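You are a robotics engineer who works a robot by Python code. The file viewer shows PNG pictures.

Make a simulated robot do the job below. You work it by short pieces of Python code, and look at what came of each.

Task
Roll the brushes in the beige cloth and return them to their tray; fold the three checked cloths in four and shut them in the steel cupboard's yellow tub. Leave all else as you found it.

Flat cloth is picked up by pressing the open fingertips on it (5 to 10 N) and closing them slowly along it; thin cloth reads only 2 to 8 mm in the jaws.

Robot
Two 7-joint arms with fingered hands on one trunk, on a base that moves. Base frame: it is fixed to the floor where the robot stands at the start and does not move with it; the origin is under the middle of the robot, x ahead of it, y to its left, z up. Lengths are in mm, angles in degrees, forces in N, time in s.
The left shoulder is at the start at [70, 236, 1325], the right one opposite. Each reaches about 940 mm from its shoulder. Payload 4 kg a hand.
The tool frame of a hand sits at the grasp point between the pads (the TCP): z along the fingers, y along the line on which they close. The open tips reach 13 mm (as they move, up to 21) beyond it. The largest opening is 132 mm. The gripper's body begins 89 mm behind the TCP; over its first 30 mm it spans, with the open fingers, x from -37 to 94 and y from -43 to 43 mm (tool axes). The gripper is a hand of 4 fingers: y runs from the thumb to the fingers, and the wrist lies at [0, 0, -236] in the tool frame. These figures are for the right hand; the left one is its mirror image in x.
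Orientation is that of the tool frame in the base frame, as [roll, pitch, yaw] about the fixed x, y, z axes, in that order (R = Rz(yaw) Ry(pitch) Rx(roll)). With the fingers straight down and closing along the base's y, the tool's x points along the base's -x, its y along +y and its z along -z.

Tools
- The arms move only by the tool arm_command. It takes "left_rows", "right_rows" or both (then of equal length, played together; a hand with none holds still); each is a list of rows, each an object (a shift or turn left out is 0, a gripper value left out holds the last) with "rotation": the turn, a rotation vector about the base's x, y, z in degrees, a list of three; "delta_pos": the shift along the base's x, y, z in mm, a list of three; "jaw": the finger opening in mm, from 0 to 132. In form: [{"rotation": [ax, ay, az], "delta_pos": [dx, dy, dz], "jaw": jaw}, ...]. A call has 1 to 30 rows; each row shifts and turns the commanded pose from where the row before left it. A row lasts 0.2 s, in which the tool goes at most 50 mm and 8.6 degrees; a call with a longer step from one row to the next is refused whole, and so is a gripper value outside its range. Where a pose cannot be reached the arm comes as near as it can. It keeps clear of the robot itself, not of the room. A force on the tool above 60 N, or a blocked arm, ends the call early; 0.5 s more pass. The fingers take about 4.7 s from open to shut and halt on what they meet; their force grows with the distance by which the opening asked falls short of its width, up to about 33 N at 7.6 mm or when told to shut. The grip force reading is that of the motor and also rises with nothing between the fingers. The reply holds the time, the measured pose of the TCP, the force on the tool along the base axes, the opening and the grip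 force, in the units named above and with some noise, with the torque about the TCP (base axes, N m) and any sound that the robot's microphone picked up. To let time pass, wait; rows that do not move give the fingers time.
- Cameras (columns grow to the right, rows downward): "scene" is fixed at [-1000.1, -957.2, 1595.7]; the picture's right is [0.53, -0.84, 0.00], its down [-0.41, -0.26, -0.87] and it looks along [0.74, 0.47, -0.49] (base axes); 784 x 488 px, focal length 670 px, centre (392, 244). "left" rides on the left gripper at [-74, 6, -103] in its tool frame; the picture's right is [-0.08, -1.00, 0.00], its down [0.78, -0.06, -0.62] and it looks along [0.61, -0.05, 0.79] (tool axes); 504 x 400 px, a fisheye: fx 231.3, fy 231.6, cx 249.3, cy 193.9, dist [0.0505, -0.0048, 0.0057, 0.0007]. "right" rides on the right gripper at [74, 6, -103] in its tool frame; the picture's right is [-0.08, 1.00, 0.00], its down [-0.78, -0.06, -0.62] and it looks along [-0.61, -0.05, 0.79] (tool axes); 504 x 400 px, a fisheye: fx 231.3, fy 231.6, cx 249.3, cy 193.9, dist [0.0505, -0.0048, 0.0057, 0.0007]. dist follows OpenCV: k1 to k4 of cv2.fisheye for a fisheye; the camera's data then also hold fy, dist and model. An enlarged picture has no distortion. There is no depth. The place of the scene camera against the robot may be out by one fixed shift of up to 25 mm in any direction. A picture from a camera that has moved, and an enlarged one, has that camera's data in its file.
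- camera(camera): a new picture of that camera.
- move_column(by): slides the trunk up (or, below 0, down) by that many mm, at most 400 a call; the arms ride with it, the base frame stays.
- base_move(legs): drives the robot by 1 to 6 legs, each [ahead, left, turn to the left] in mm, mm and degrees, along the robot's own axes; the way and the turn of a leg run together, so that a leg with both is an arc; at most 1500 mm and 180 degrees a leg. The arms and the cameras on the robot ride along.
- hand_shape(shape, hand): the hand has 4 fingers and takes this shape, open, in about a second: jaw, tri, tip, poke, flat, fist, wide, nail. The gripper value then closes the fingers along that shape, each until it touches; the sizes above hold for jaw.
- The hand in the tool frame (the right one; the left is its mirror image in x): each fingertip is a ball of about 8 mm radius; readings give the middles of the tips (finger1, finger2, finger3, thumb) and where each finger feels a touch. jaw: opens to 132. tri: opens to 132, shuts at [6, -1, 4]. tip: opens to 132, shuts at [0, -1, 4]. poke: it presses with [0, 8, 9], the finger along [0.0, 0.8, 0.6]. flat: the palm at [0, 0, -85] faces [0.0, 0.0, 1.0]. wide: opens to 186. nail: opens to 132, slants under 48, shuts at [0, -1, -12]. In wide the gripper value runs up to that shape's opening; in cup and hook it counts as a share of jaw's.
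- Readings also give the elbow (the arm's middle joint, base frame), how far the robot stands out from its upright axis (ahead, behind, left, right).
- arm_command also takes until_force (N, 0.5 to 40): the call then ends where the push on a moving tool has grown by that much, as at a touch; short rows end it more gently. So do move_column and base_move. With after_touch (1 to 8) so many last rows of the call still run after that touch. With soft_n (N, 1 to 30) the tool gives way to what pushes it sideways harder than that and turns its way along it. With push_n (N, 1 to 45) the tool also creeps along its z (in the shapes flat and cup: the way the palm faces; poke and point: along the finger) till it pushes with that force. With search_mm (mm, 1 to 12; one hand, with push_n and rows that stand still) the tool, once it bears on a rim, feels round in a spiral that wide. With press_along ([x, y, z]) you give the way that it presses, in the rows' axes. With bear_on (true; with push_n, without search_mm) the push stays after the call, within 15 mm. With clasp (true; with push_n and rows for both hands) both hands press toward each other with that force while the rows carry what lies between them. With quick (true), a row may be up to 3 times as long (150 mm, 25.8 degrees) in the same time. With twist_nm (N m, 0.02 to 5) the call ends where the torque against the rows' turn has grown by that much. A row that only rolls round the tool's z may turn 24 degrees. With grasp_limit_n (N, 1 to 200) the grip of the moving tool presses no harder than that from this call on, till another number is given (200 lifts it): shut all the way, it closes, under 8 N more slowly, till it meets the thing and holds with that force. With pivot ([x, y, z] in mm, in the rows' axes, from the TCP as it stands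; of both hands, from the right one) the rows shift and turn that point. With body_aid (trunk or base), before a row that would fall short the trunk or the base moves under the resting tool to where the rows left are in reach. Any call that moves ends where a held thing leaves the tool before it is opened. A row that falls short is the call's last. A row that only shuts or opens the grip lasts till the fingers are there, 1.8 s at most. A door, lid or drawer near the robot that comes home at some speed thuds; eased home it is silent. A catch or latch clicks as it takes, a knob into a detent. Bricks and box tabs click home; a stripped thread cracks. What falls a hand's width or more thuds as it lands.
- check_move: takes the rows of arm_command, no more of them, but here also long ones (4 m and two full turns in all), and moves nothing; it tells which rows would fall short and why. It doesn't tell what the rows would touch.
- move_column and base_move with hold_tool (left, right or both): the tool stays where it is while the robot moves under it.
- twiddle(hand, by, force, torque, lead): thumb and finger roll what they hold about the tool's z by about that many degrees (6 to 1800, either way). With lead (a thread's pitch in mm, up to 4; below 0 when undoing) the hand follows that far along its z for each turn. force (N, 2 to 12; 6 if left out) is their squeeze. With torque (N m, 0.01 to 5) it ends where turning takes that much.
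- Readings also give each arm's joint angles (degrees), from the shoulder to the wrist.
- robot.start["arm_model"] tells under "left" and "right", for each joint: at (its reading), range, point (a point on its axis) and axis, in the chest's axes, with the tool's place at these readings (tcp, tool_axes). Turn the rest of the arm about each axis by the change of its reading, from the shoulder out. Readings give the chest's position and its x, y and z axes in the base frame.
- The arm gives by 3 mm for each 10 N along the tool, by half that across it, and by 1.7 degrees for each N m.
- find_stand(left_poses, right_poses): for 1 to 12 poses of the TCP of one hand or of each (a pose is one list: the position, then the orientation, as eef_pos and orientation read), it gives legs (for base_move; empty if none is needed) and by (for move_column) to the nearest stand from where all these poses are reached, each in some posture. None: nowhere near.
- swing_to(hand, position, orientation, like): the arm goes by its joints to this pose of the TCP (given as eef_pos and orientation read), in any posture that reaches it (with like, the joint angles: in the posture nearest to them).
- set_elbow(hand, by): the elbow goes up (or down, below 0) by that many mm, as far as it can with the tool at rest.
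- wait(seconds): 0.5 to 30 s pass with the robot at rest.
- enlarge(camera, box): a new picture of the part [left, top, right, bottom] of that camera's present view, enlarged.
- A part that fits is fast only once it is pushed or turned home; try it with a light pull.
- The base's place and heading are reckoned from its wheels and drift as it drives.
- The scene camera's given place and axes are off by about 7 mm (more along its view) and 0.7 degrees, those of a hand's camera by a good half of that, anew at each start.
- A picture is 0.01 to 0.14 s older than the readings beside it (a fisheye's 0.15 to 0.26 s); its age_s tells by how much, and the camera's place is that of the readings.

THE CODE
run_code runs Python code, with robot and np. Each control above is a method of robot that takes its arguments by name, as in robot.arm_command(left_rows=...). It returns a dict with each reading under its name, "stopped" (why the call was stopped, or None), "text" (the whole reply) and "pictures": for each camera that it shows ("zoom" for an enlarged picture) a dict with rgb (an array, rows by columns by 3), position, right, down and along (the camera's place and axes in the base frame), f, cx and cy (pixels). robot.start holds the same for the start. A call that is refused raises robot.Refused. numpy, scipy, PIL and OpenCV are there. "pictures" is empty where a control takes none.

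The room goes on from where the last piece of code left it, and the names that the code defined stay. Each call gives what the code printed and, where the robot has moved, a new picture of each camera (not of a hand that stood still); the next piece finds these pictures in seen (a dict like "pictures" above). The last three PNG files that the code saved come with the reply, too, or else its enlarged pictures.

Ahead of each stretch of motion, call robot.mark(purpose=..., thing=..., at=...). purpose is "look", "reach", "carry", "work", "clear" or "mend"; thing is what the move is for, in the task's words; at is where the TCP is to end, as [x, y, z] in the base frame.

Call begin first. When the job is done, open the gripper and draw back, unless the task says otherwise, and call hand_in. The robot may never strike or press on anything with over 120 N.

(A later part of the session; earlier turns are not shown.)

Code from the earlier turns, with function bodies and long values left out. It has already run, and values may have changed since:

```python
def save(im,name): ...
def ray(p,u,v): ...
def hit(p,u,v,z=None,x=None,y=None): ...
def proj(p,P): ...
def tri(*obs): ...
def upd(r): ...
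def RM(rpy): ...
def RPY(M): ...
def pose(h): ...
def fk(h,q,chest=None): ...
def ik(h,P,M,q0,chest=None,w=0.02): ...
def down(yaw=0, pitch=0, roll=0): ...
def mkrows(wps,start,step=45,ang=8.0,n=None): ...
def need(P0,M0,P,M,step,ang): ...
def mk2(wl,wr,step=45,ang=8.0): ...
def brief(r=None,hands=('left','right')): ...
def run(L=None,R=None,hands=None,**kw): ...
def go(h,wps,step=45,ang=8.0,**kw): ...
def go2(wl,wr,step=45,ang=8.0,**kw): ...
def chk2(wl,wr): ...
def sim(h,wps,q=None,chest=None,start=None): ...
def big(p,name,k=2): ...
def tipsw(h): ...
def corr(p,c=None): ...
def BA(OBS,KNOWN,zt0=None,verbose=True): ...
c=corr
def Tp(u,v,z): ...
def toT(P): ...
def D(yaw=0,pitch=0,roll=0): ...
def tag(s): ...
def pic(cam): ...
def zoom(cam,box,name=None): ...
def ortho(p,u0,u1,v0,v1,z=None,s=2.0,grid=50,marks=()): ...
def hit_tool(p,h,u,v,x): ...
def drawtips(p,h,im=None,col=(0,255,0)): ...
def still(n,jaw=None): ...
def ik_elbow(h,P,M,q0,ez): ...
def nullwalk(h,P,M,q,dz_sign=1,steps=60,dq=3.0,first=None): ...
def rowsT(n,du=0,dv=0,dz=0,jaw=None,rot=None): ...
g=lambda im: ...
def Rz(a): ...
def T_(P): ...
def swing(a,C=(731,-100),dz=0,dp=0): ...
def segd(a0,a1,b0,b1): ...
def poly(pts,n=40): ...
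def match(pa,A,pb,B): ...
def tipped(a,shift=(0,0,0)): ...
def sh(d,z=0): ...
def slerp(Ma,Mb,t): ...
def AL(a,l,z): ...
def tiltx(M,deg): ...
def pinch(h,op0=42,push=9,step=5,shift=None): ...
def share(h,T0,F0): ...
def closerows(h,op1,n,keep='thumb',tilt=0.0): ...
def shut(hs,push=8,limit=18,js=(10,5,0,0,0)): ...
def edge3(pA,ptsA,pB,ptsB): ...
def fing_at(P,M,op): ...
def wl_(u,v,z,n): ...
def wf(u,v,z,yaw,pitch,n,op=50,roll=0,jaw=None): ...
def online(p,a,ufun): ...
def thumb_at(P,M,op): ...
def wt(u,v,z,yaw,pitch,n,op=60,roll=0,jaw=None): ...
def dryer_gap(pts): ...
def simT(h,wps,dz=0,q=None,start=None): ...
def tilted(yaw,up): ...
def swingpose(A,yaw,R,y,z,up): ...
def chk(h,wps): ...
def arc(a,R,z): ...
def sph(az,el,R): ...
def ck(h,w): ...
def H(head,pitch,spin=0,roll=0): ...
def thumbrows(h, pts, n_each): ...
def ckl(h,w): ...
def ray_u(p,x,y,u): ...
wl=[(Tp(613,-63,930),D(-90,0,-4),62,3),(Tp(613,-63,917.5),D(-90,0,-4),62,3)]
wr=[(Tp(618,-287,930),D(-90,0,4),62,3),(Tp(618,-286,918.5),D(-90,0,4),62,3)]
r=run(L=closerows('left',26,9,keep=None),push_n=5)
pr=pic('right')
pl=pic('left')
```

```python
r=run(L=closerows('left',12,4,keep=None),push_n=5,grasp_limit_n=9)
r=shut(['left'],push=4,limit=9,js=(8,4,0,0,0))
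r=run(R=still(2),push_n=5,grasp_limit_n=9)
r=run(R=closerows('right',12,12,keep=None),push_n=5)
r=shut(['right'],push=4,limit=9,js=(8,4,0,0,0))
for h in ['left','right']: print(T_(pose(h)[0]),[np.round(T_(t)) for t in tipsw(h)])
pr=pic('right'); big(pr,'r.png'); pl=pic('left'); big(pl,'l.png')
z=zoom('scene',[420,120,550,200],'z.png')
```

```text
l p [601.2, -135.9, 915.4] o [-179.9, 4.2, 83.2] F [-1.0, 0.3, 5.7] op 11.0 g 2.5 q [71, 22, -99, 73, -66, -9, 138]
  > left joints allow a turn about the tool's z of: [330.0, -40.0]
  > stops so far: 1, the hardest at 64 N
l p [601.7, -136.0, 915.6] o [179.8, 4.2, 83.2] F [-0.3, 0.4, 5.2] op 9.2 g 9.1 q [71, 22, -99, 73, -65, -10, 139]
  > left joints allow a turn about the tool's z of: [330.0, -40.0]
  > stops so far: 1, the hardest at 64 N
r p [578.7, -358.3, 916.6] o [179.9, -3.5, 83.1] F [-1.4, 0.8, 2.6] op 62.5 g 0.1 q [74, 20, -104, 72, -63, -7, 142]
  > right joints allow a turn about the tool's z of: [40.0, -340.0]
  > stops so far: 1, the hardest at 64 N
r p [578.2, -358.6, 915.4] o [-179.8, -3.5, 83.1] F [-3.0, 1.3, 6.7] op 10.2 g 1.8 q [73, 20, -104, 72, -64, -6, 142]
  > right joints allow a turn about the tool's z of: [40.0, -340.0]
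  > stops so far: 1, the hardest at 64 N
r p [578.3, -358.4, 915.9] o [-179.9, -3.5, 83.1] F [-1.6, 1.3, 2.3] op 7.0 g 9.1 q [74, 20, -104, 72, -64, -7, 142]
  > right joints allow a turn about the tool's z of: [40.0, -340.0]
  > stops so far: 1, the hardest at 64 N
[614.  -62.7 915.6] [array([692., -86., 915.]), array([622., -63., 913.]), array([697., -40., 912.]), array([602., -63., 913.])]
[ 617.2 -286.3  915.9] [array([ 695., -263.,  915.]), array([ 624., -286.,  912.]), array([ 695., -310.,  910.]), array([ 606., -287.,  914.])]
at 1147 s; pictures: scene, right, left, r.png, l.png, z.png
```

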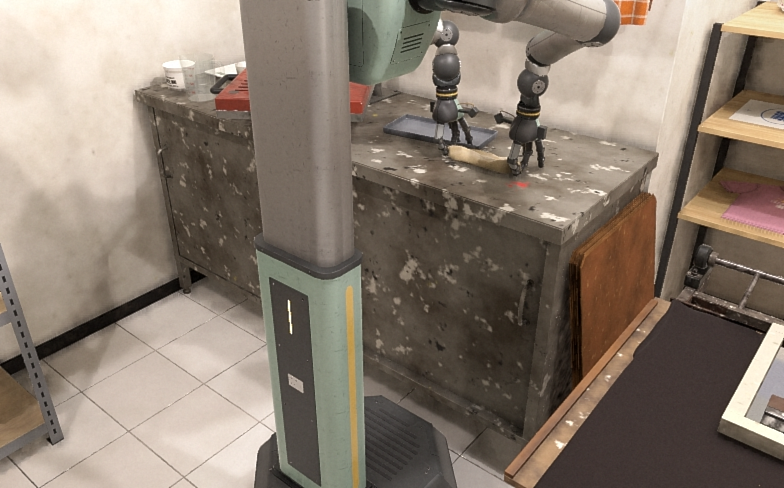

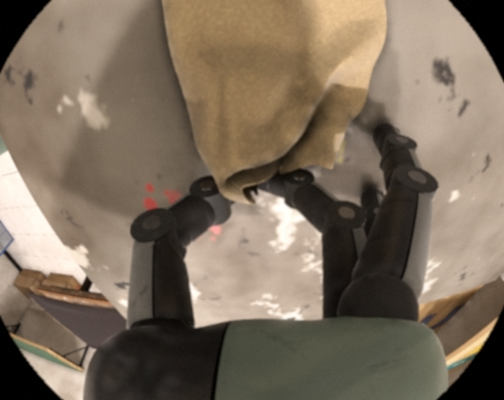

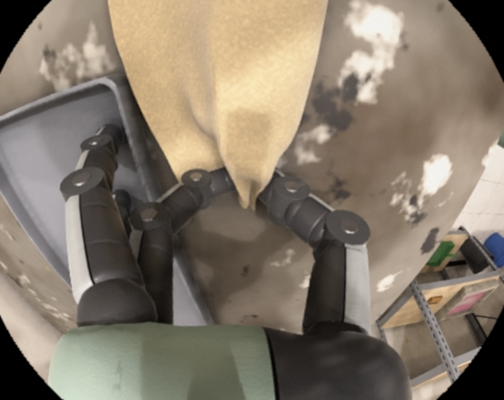

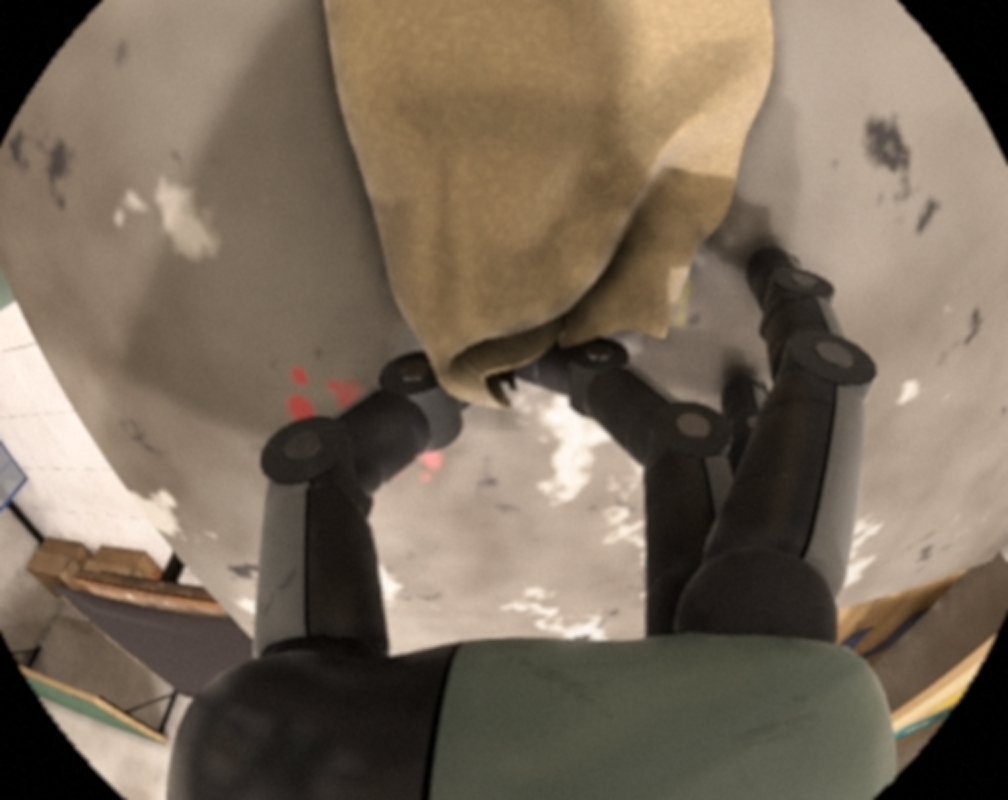

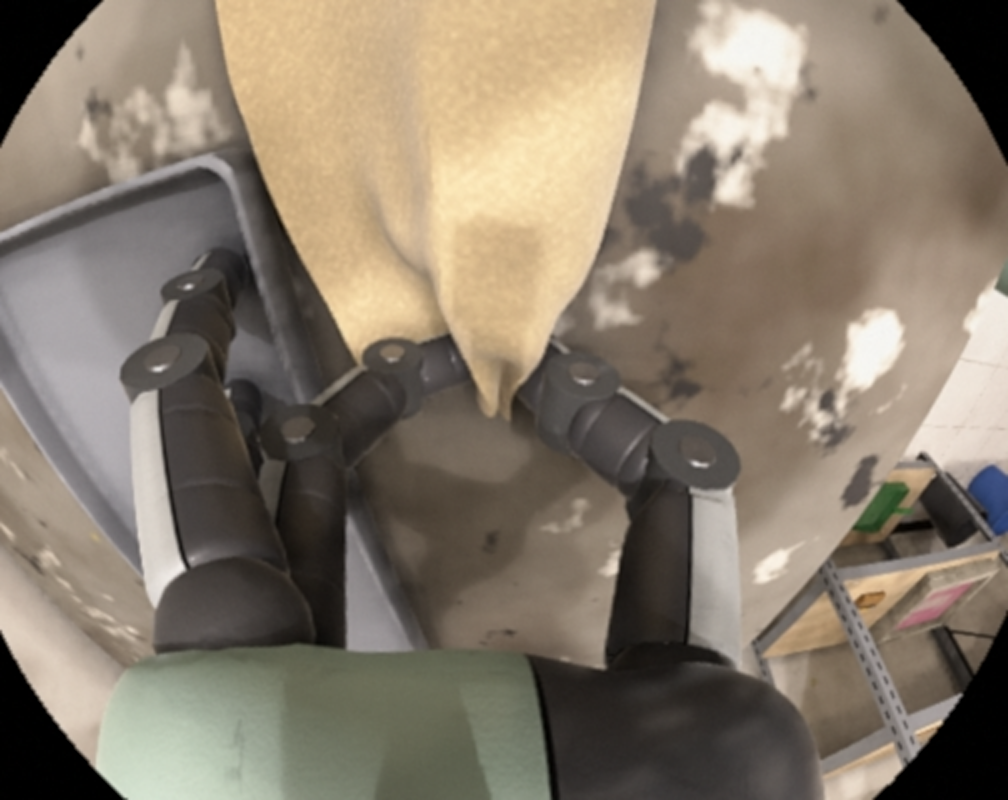

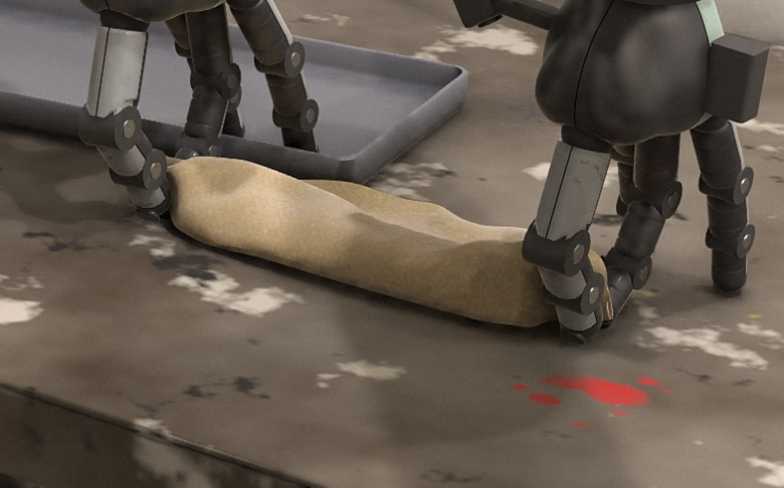

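```python
robot.mark(purpose="carry",thing="rolled brushes",at=list(map(float,Tp(712,45,925))))
wl=[(Tp(614,-63,930),D(-90,0,-4),None,4),(Tp(612,-63,975),D(-90,0,-4),None,6)]
wr=[(Tp(617,-285,930),D(-90,0,4),None,4),(Tp(615,-284,975),D(-90,0,4),None,6)]
r=go2(wl,wr)
for h in ['left','right']: print(T_(pose(h)[0]),[np.round(T_(t)) for t in tipsw(h)])
pr=pic('right'); big(pr,'r.png'); pl=pic('left'); big(pl,'l.png')
z=zoom('scene',[420,100,560,187],'z.png')
```

```text
l p [600.3, -136.0, 973.5] o [-179.6, 3.8, 83.3] F [0.0, 0.8, -0.3] op 9.0 g 9.0 q [75, 25, -96, 80, -73, -9, 143]
r p [577.0, -356.1, 973.5] o [179.8, -3.9, 83.1] F [-0.9, 1.7, -0.5] op 7.0 g 8.7 q [78, 24, -100, 80, -70, -7, 147]
  > left joints allow a turn about the tool's z of: [340.0, -30.0]
  > right joints allow a turn about the tool's z of: [30.0, -340.0]
  > stops so far: 1, the hardest at 64 N
[612.3 -62.9 973.5] [array([690., -86., 972.]), array([620., -63., 971.]), array([690., -40., 966.]), array([601., -63., 971.])]
[ 615.6 -284.2  973.5] [array([ 694., -261.,  973.]), array([ 623., -284.,  970.]), array([ 694., -307.,  968.]), array([ 604., -285.,  971.])]
at 1150 s; pictures: scene, right, left, r.png, l.png, z.png
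```

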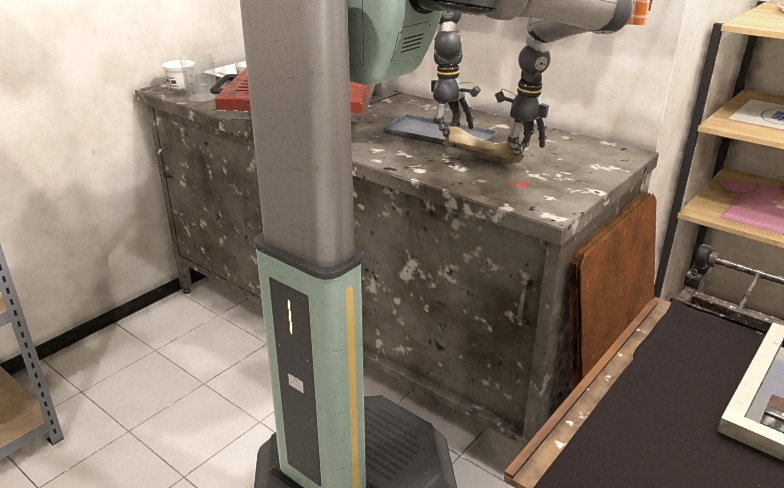

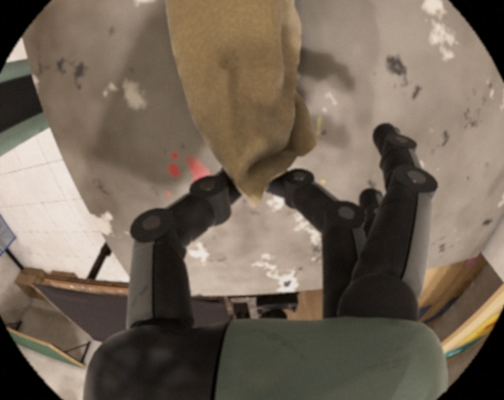

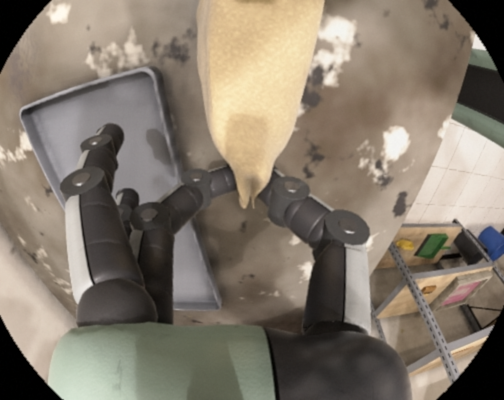

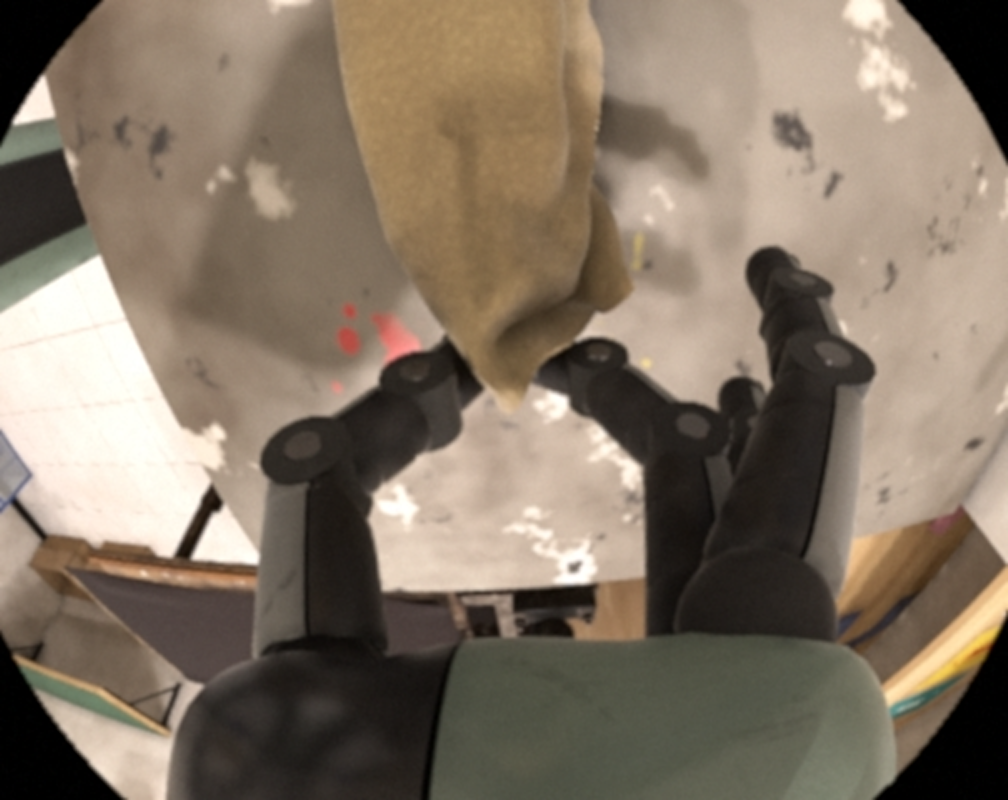

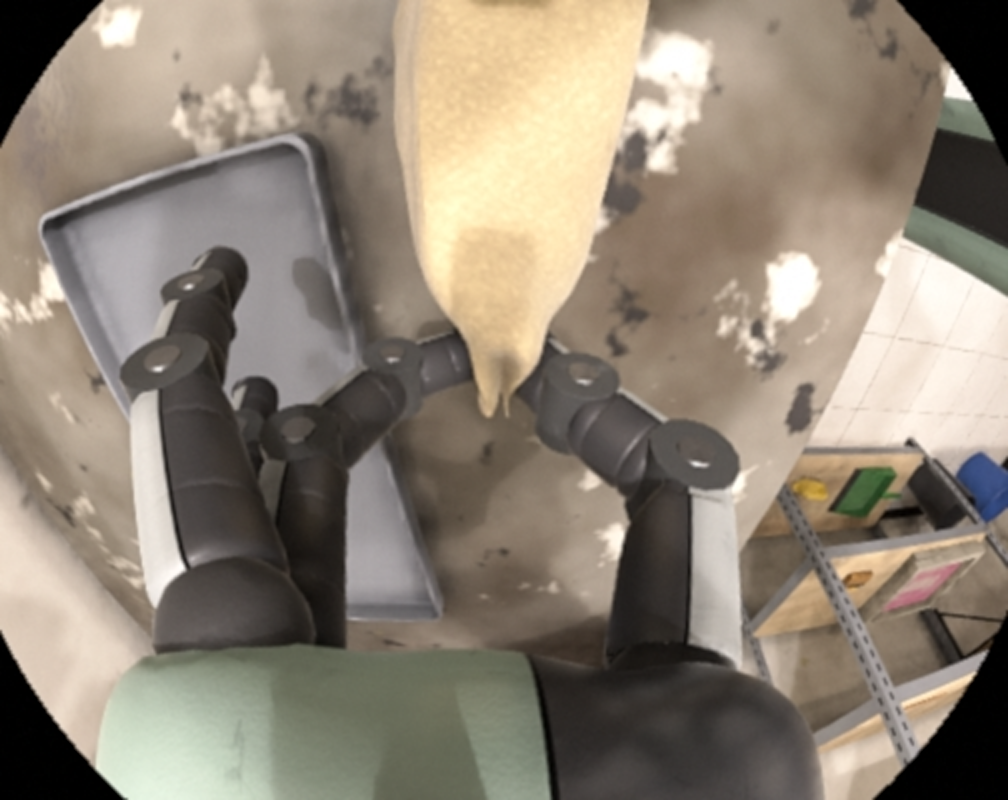

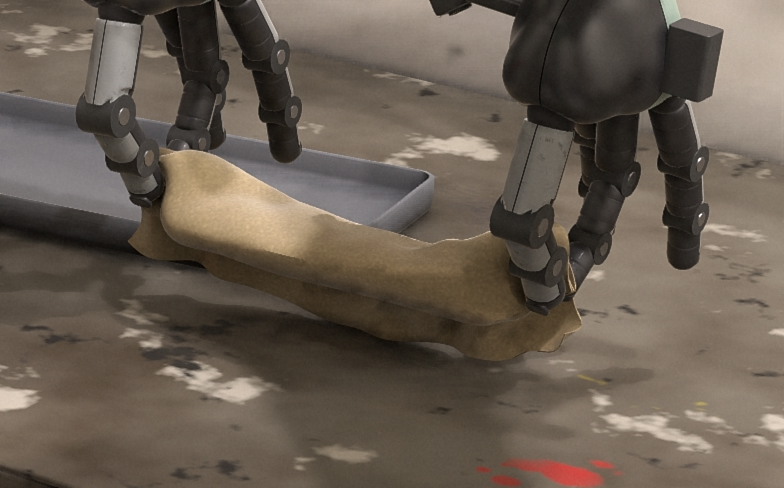

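```python
wl=[(Tp(606,-66,995),D(-81,0,-4),None,5)]
wr=[(Tp(642,-284,995),D(-81,0,4),None,5)]
print(chk2(wl,wr)['text'][:60])
r=go2(wl,wr)
r=upd(robot.base_move(legs=[[48,215,0]])); brief(r)
print([l for l in r['text'].split('\n') if l.startswith(('stands','robot x','chest','trunk'))])
for h in ['left','right']: print(T_(pose(h)[0]),[np.round(T_(t)) for t in tipsw(h)])
pr=pic('right'); pl=pic('left')
save(ortho(pr,600,860,-180,80,z=921,s=3,grid=20),'o1.png')
save(ortho(pl,580,840,20,280,z=921,s=3,grid=20),'o2.png')
z=zoom('scene',[350,80,520,186],'z.png')
```

```text
every row is in reach
left fingertips at the last pose, as now bent (base frame): [[672.0, -160.0, 992.0], [601.0, -139.0, 992.0], [670.0, -114.0, 989.0], [581.0, -139.0, 993.0]]
right fingertips at the last pose, as now bent (base frame): [[681.0, -333.0, 994.0], [610.0, -358.0, 992.0], [682.0, -379.0, 990.0], [592.0, -359.0, 993.0]]
every row is in reach
left fingertips at the last pose, as n
l p [593.4, -138.4, 995.3] o [-179.6, 4.2, 91.7] F [0.0, 0.3, -0.3] op 9.0 g 8.5 q [76, 26, -93, 84, -76, -10, 154]
r p [602.8, -358.8, 994.9] o [179.4, -4.4, 91.8] F [-0.9, 1.7, -0.2] op 7.0 g 9.4 q [81, 22, -101, 75, -70, -2, 135]
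  > left joints allow a turn about the tool's z of: [350.0, -20.0]
  > right joints allow a turn about the tool's z of: [40.0, -330.0]
  > stops so far: 1, the hardest at 64 N
l p [663.9, 69.3, 995.0] o [-179.6, 4.2, 91.9] F [-0.1, 0.2, 0.0] op 9.0 g 9.1 q [76, 26, -93, 84, -76, -10, 154]
r p [674.6, -151.5, 994.8] o [179.3, -4.4, 92.0] F [-0.9, 1.8, -0.7] op 7.0 g 9.2 q [81, 22, -101, 75, -70, -2, 135]
  > stops so far: 1, the hardest at 64 N
['trunk travel left (down, up): [-929.0, 11.0]', 'robot x, y, heading: [109.4, 19.7, -6.0]', 'stands out: [670.0, 290.0, 440.0, 410.0]', 'chest position: [114.3, 17.4, 1449.6]', 'chest axes: [[0.9941, -0.1085, -0.0042], [0.1085, 0.9941, -0.0005], [0.0042, 0.0, 1.0]]']
[650.8 148.6 995. ] [array([731., 138., 993.]), array([658., 150., 992.]), array([724., 183., 988.]), array([639., 147., 993.])]
[687.9 -69.4 994.8] [array([761., -34., 995.]), array([695., -68., 991.]), array([769., -80., 990.]), array([677., -72., 992.])]
at 1166 s; pictures: scene, right, left, o1.png, o2.png, z.png
```

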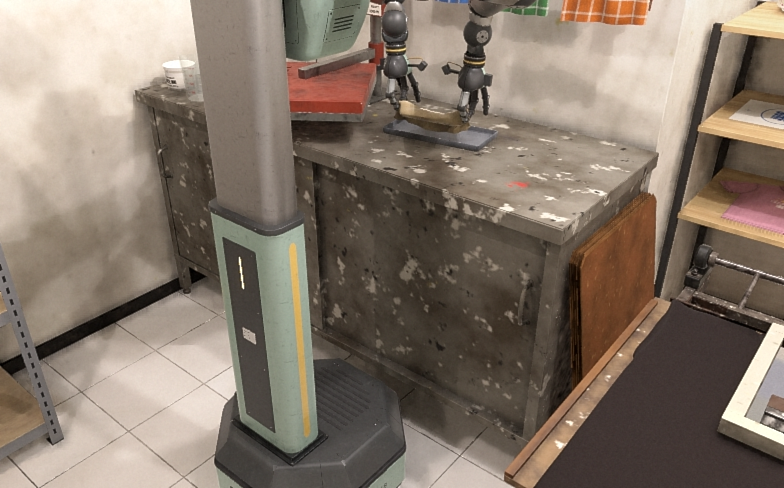

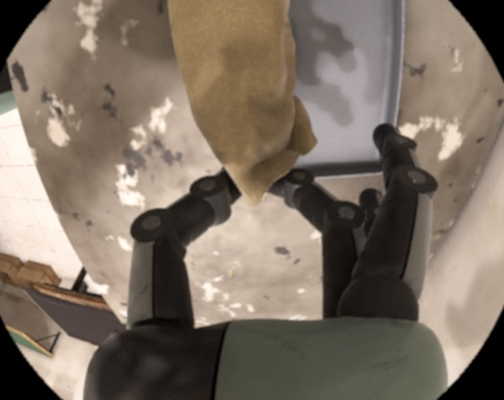

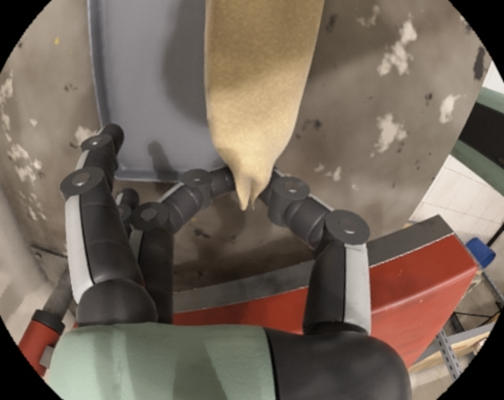

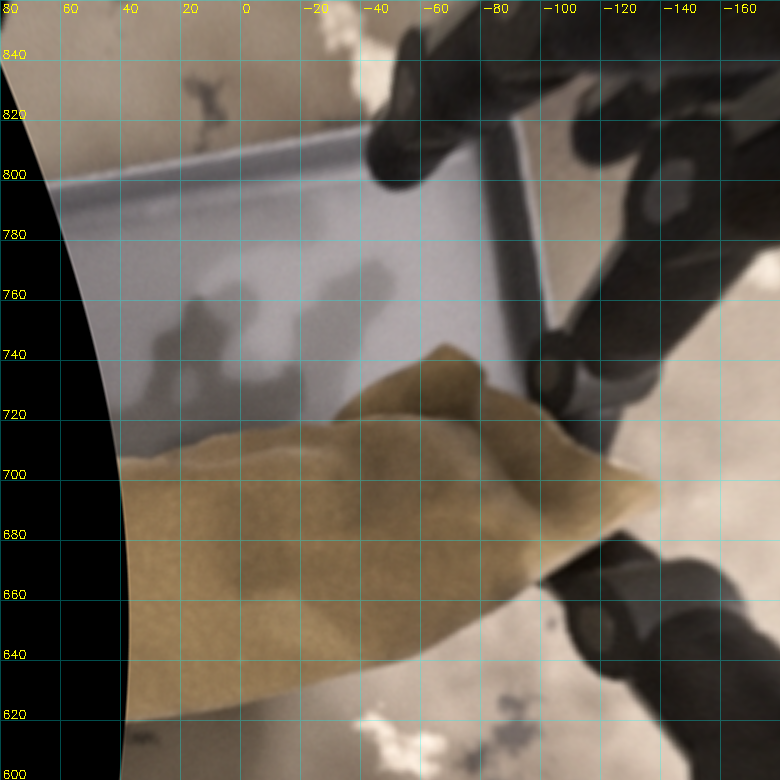

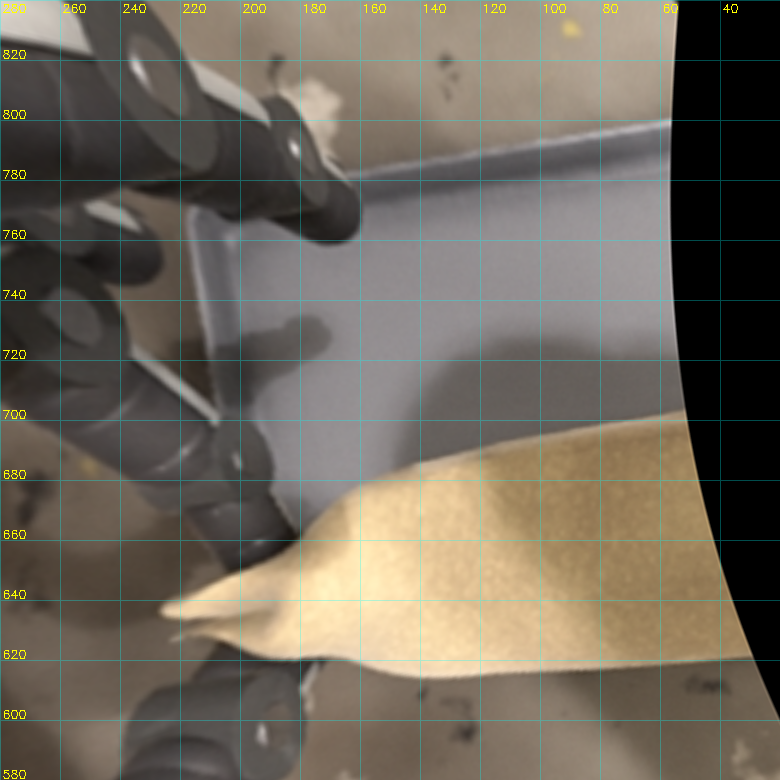

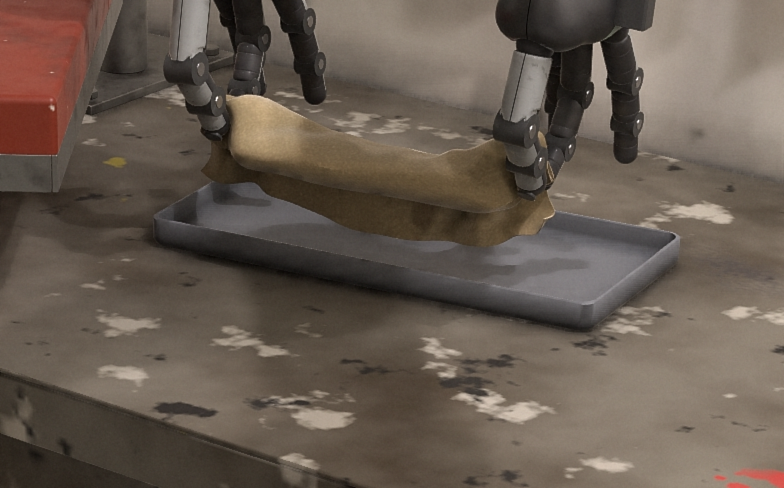

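```python
def ray_a(p,x,y,a0):
    A=T_(hit(c(p),x,y,z=900)); B=T_(hit(c(p),x,y,z=1000)); f=lambda q:(q[0]-726)*0.984+(q[1]-50)*0.177
    t=(a0-f(A))/(f(B)-f(A)); return np.round(A+t*(B-A),1)
print('tail',[ray_a(z,*p,-38) for p in [(215,181),(255,183),(310,212),(370,236),(430,242),(490,246),(540,232)]])
print('near bottom',[ray_a(z,*p,-80) for p in [(245,168),(310,182),(400,200),(470,212)]])
print('top',[ray_a(z,*p,-45) for p in [(250,97),(330,130),(420,153),(470,150)]])
print('tray corners',[T_(hit(c(z),*p,z=921)) for p in [(155,217),(588,306),(680,234)]])
```

```text
tail [array([667.5, 160.7, 943.6]), array([672.7, 131.4, 947.2]), array([680. ,  91.3, 934.4]), array([687.7,  48.2, 925.8]), array([695.2,   6.3, 929.3]), array([702.6, -34.8, 934. ]), array([708.6, -67.7, 949.1])]
near bottom [array([634. , 109.4, 972.1]), array([642.3,  63.5, 970.6]), array([653.4,   1.4, 969.5]), array([661.9, -45.6, 969.8])]
top [array([ 665.7,  130.9, 1006.6]), array([676. ,  73.8, 994. ]), array([687.2,  11.2, 989.1]), array([693.3, -22.3, 996.6])]
tray corners [array([637.4, 187.2, 921. ]), array([ 682.6, -122.2,  921. ]), array([830.8, -97.6, 921. ])]
at 1166 s; pictures: none, as the robot has not moved
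```

```python
av=np.array([0.984,0.177]); PL=T_(pose('left')[0])[:2]; PR=T_(pose('right')[0])[:2]
steps=[(-4,974,0,4),(12,965,0,3),(32,953,2,4),(50,940,7,4)]
wl=[(Tp(*(PL+a*av),zz),D(-80.5,p,-4),None,n) for a,zz,p,n in steps]
wr=[(Tp(*(PR+a*av),zz),D(-80.5,p,4),None,n) for a,zz,p,n in steps]
print(chk2(wl,wr)['text'][:60]); simT('left',wl); simT('right',wr)
r=go2(wl,wr)
pr=pic('right'); big(pr,'r.png'); pl=pic('left'); big(pl,'l.png')
z=zoom('scene',[375,90,505,171],'z.png')
```

```text
every row is in reach
left fingertips at the last pose, as now bent (base frame): [[792.0, 52.0, 947.0], [722.0, 72.0, 939.0], [791.0, 98.0, 943.0], [702.0, 71.0, 937.0]]
right fingertips at the last pose, as now bent (base frame): [[801.0, -122.0, 949.0], [732.0, -148.0, 938.0], [804.0, -168.0, 946.0], [714.0, -149.0, 937.0]]
every row is in reach
left fingertips at the last pose, as n
[646.9 147.9 974. ] [ 74.  25. -94.  82. -74. -11. 154.] 0.0 0.0 elbow [ 488.  392. 1354.] [339, 181]
[662.6 150.7 965. ] [ 73.  24. -94.  77. -72. -10. 150.] 0.0 0.0 elbow [ 491.  383. 1352.] [336, 175]
[682.3 154.3 953. ] [ 73.  23. -95.  73. -69. -10. 147.] 0.0 0.0 elbow [ 492.  377. 1348.] [333, 166]
[700.  157.4 940. ] [ 72.  24. -96.  73. -64. -14. 145.] 0.0 0.0 elbow [ 488.  382. 1342.] [327, 151]
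[684.  -70.1 974. ] [  79.   21. -102.   74.  -69.   -3.  134.] 0.0 0.0 elbow [ 511. -295. 1378.] [544, 341]
[699.7 -67.3 965. ] [  78.   18. -103.   67.  -68.   -2.  131.] 0.0 0.0 elbow [ 514. -278. 1374.] [532, 343]
[719.4 -63.7 953. ] [  78.   16. -104.   62.  -65.   -2.  128.] 0.0 0.0 elbow [ 516. -264. 1368.] [518, 341]
[737.1 -60.6 940. ] [  76.   16. -105.   62.  -60.   -6.  128.] 0.0 0.0 elbow [ 514. -264. 1360.] [514, 331]
l p [714.0, 72.2, 940.8] o [173.6, 5.0, 92.2] F [-0.4, 0.6, 0.2] op 9.0 g 9.8 q [71, 24, -95, 74, -65, -16, 145]
r p [724.3, -148.8, 940.9] o [172.5, -2.8, 92.8] F [-1.0, 1.4, -0.2] op 6.8 g 9.1 q [76, 16, -103, 63, -61, -7, 128]
  > left joints allow a turn about the tool's z of: [340.0, -40.0]
  > right joints allow a turn about the tool's z of: [220.0, -320.0]
  > stops so far: 1, the hardest at 64 N
at 1170 s; pictures: scene, right, left, r.png, l.png, z.png
```

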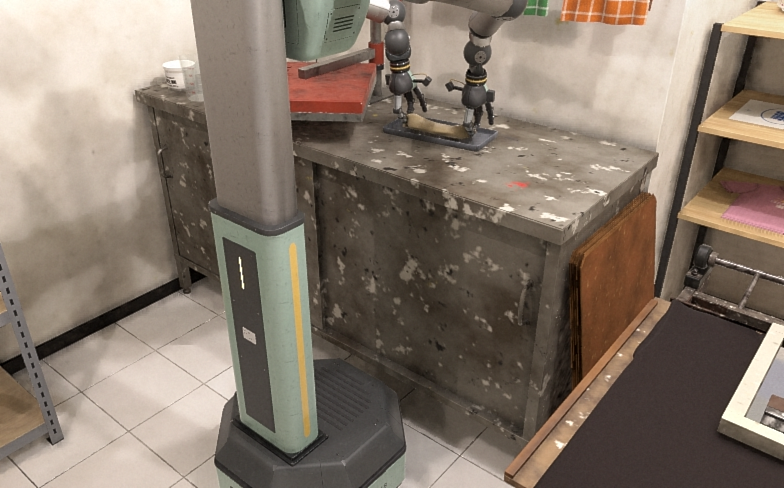

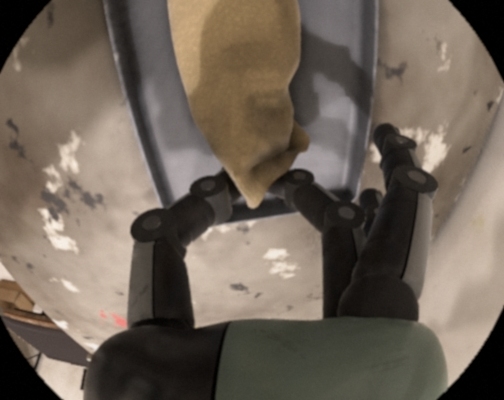

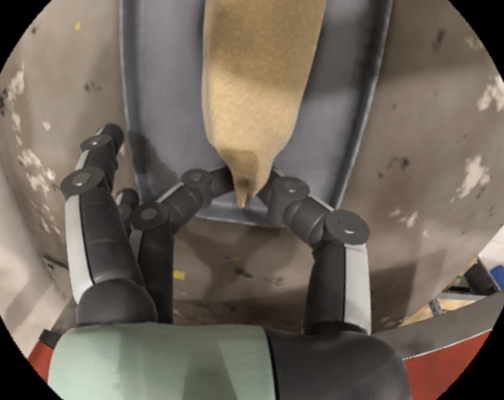

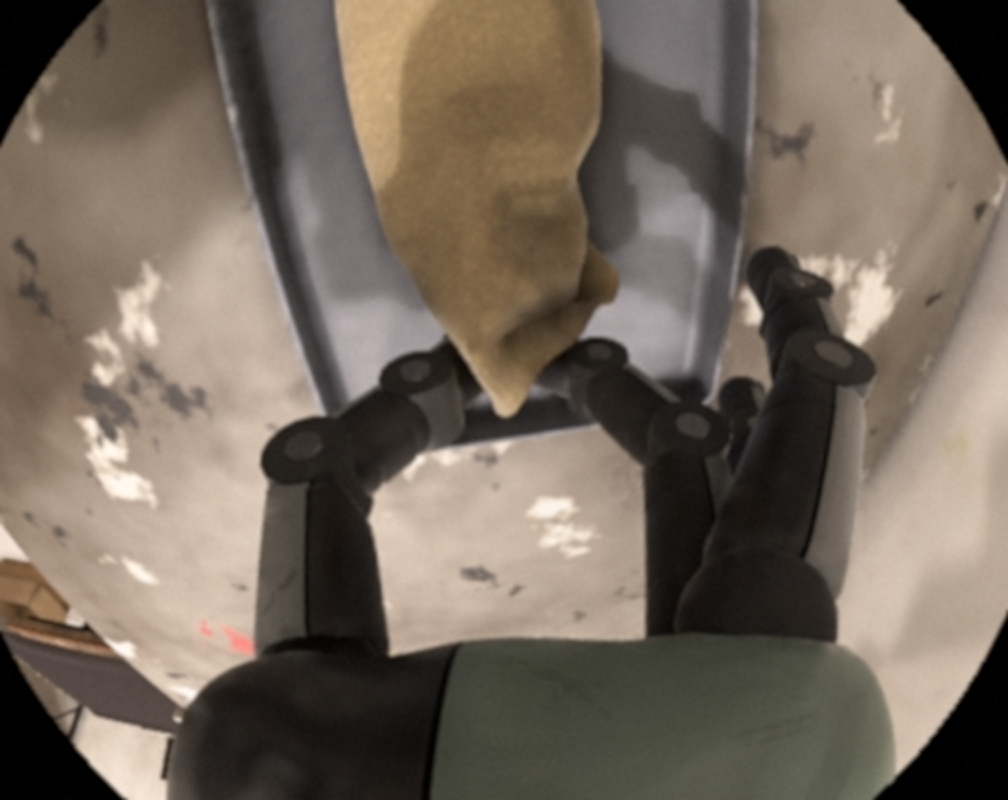

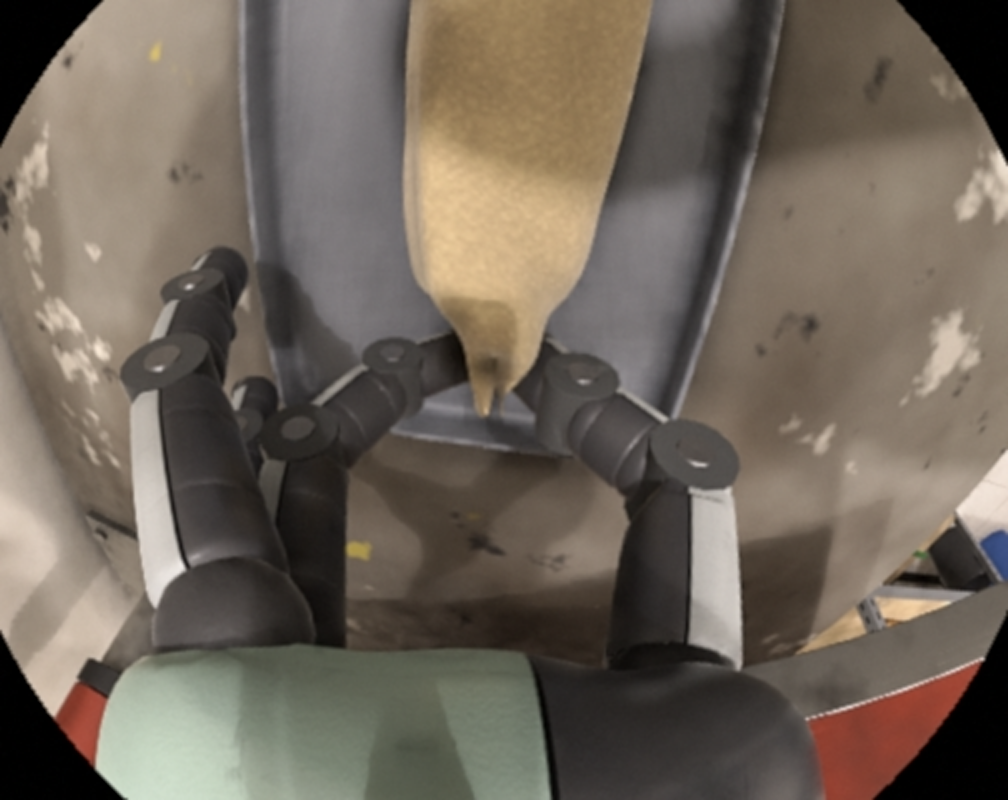

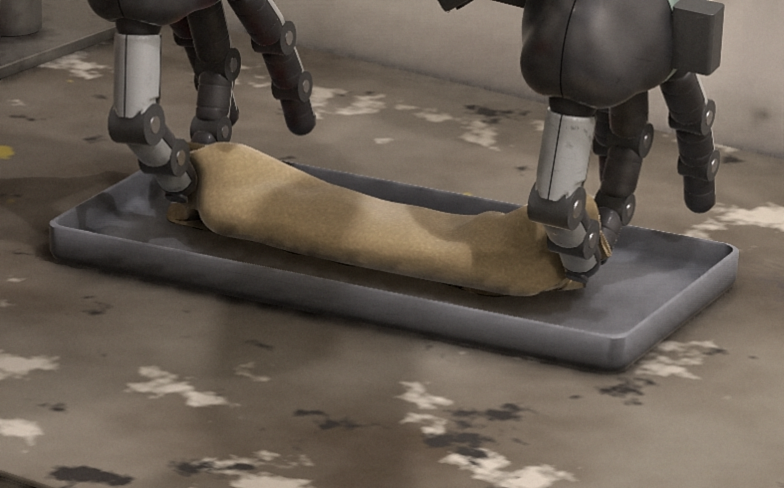

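```python
steps=[(60,932,10,3),(67,925,12,3)]
wl=[(Tp(*(PL+a*av),zz),D(-80.5,p,-4),None,n) for a,zz,p,n in steps]
wr=[(Tp(*(PR+a*av),zz),D(-80.5,p,4),None,n) for a,zz,p,n in steps]
r=go2(wl,wr)
for h in ['left','right']: print(T_(pose(h)[0]),[np.round(T_(t)) for t in tipsw(h)])
pr=pic('right'); big(pr,'r.png'); pl=pic('left'); big(pl,'l.png')
z=zoom('scene',[375,90,505,171],'z.png')
```

```text
l p [730.7, 73.0, 925.2] o [168.9, 5.9, 91.3] F [-0.5, 0.1, 2.1] op 9.0 g 9.1 q [70, 25, -96, 74, -58, -19, 142]
r p [741.8, -147.9, 924.7] o [167.3, -1.9, 93.5] F [-0.9, 1.8, 0.5] op 6.8 g 8.8 q [74, 16, -104, 62, -55, -11, 126]
  > left joints allow a turn about the tool's z of: [340.0, -190.0]
  > right joints allow a turn about the tool's z of: [200.0, -320.0]
  > stops so far: 1, the hardest at 64 N
[716.6 160.3 925.2] [array([796., 150., 940.]), array([725., 162., 923.]), array([789., 195., 933.]), array([706., 158., 920.])]
[754.2 -57.7 924.7] [array([826., -22., 940.]), array([762., -56., 922.]), array([834., -67., 937.]), array([744., -60., 920.])]
at 1171 s; pictures: scene, right, left, r.png, l.png, z.png
```

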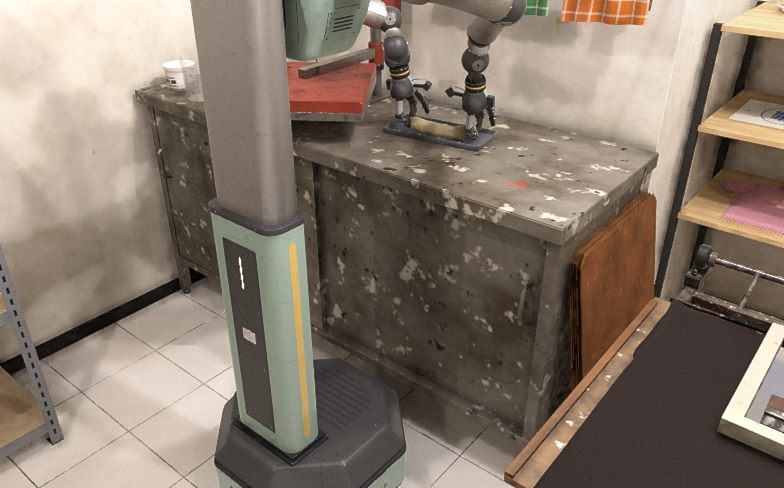

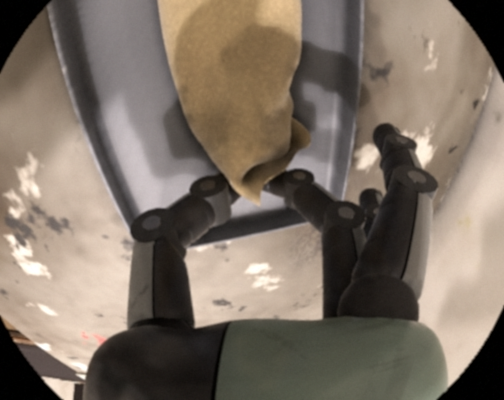

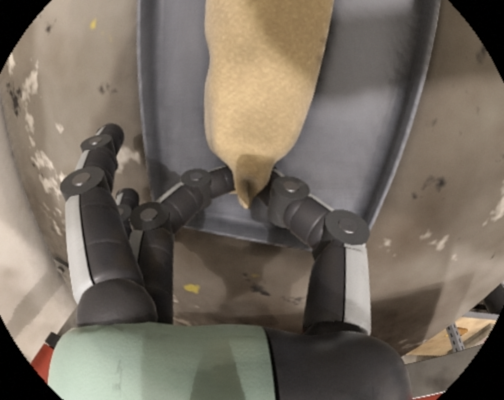

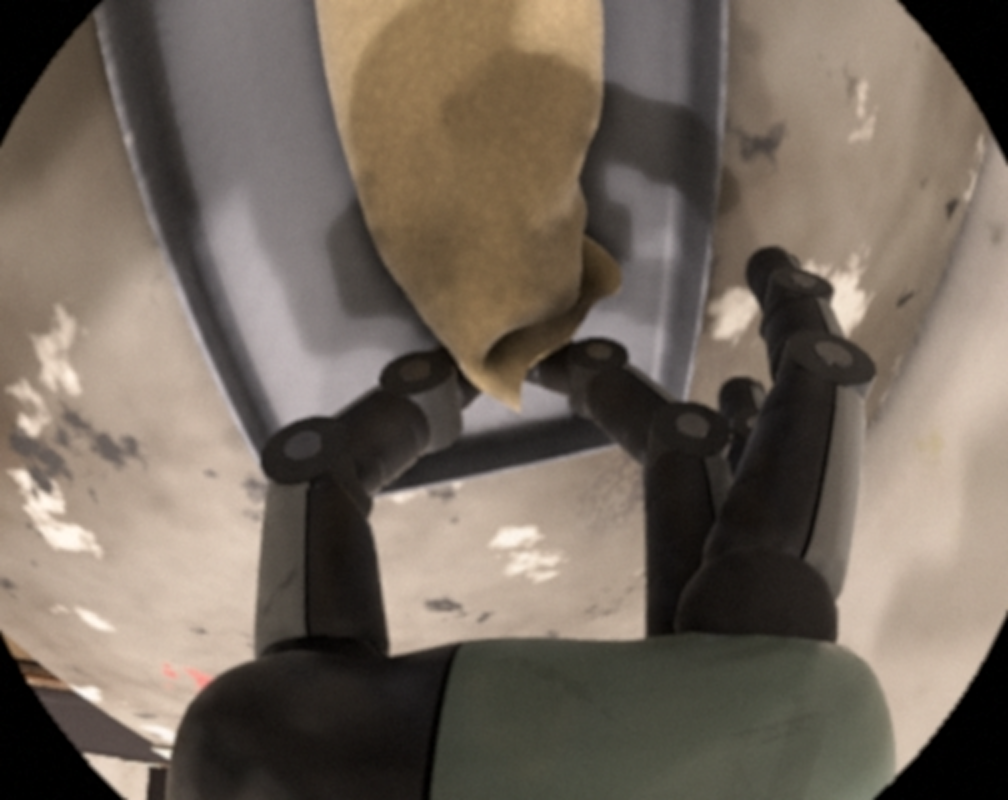

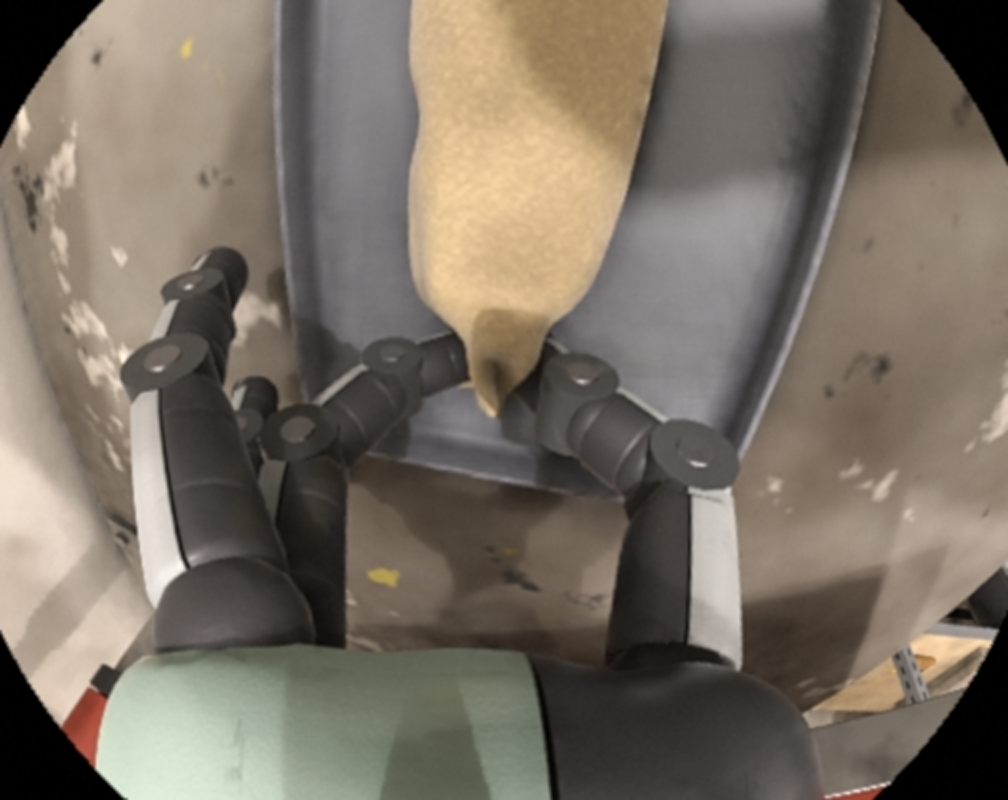

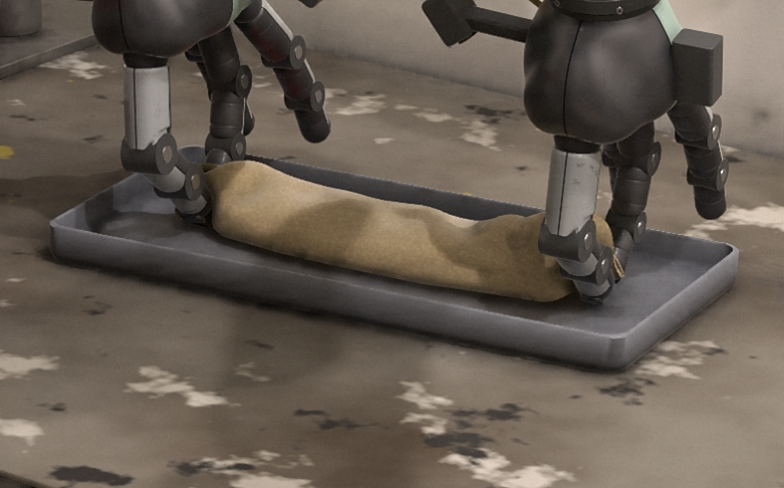

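```python
robot.mark(purpose="clear",thing="rolled brushes",at=list(map(float,Tp(750,-80,990))))
bv=np.array([-0.177,0.984]); PL=T_(pose('left')[0])[:2]; PR=T_(pose('right')[0])[:2]
steps=[(2,927,10,26,4),(12,930,8,50,5),(22,945,8,56,2),(22,1000,8,56,3)]
wl=[(Tp(*(PL+b*bv),zz),D(-80.5,p,-4),j,n) for b,zz,p,j,n in steps]
wr=[(Tp(*(PR-b*bv),zz),D(-80.5,p,4),j,n) for b,zz,p,j,n in steps]
r=go2(wl,wr)
pr=pic('right'); big(pr,'r.png'); pl=pic('left'); big(pl,'l.png')
z=zoom('scene',[375,90,505,171],'z.png')
```

```text
l p [729.2, 95.1, 999.7] o [172.4, 5.1, 92.0] F [-0.3, 0.2, 0.2] op 54.8 g 0.1 q [77, 29, -94, 80, -69, -13, 147]
r p [742.4, -169.8, 999.8] o [171.8, -2.6, 93.0] F [-1.0, 1.2, 0.0] op 54.5 g 0.1 q [82, 19, -102, 66, -65, -4, 128]
  > left joints allow a turn about the tool's z of: [340.0, -30.0]
  > right joints allow a turn about the tool's z of: [50.0, -320.0]
  > stops so far: 1, the hardest at 64 N
at 1175 s; pictures: scene, right, left, r.png, l.png, z.png
```

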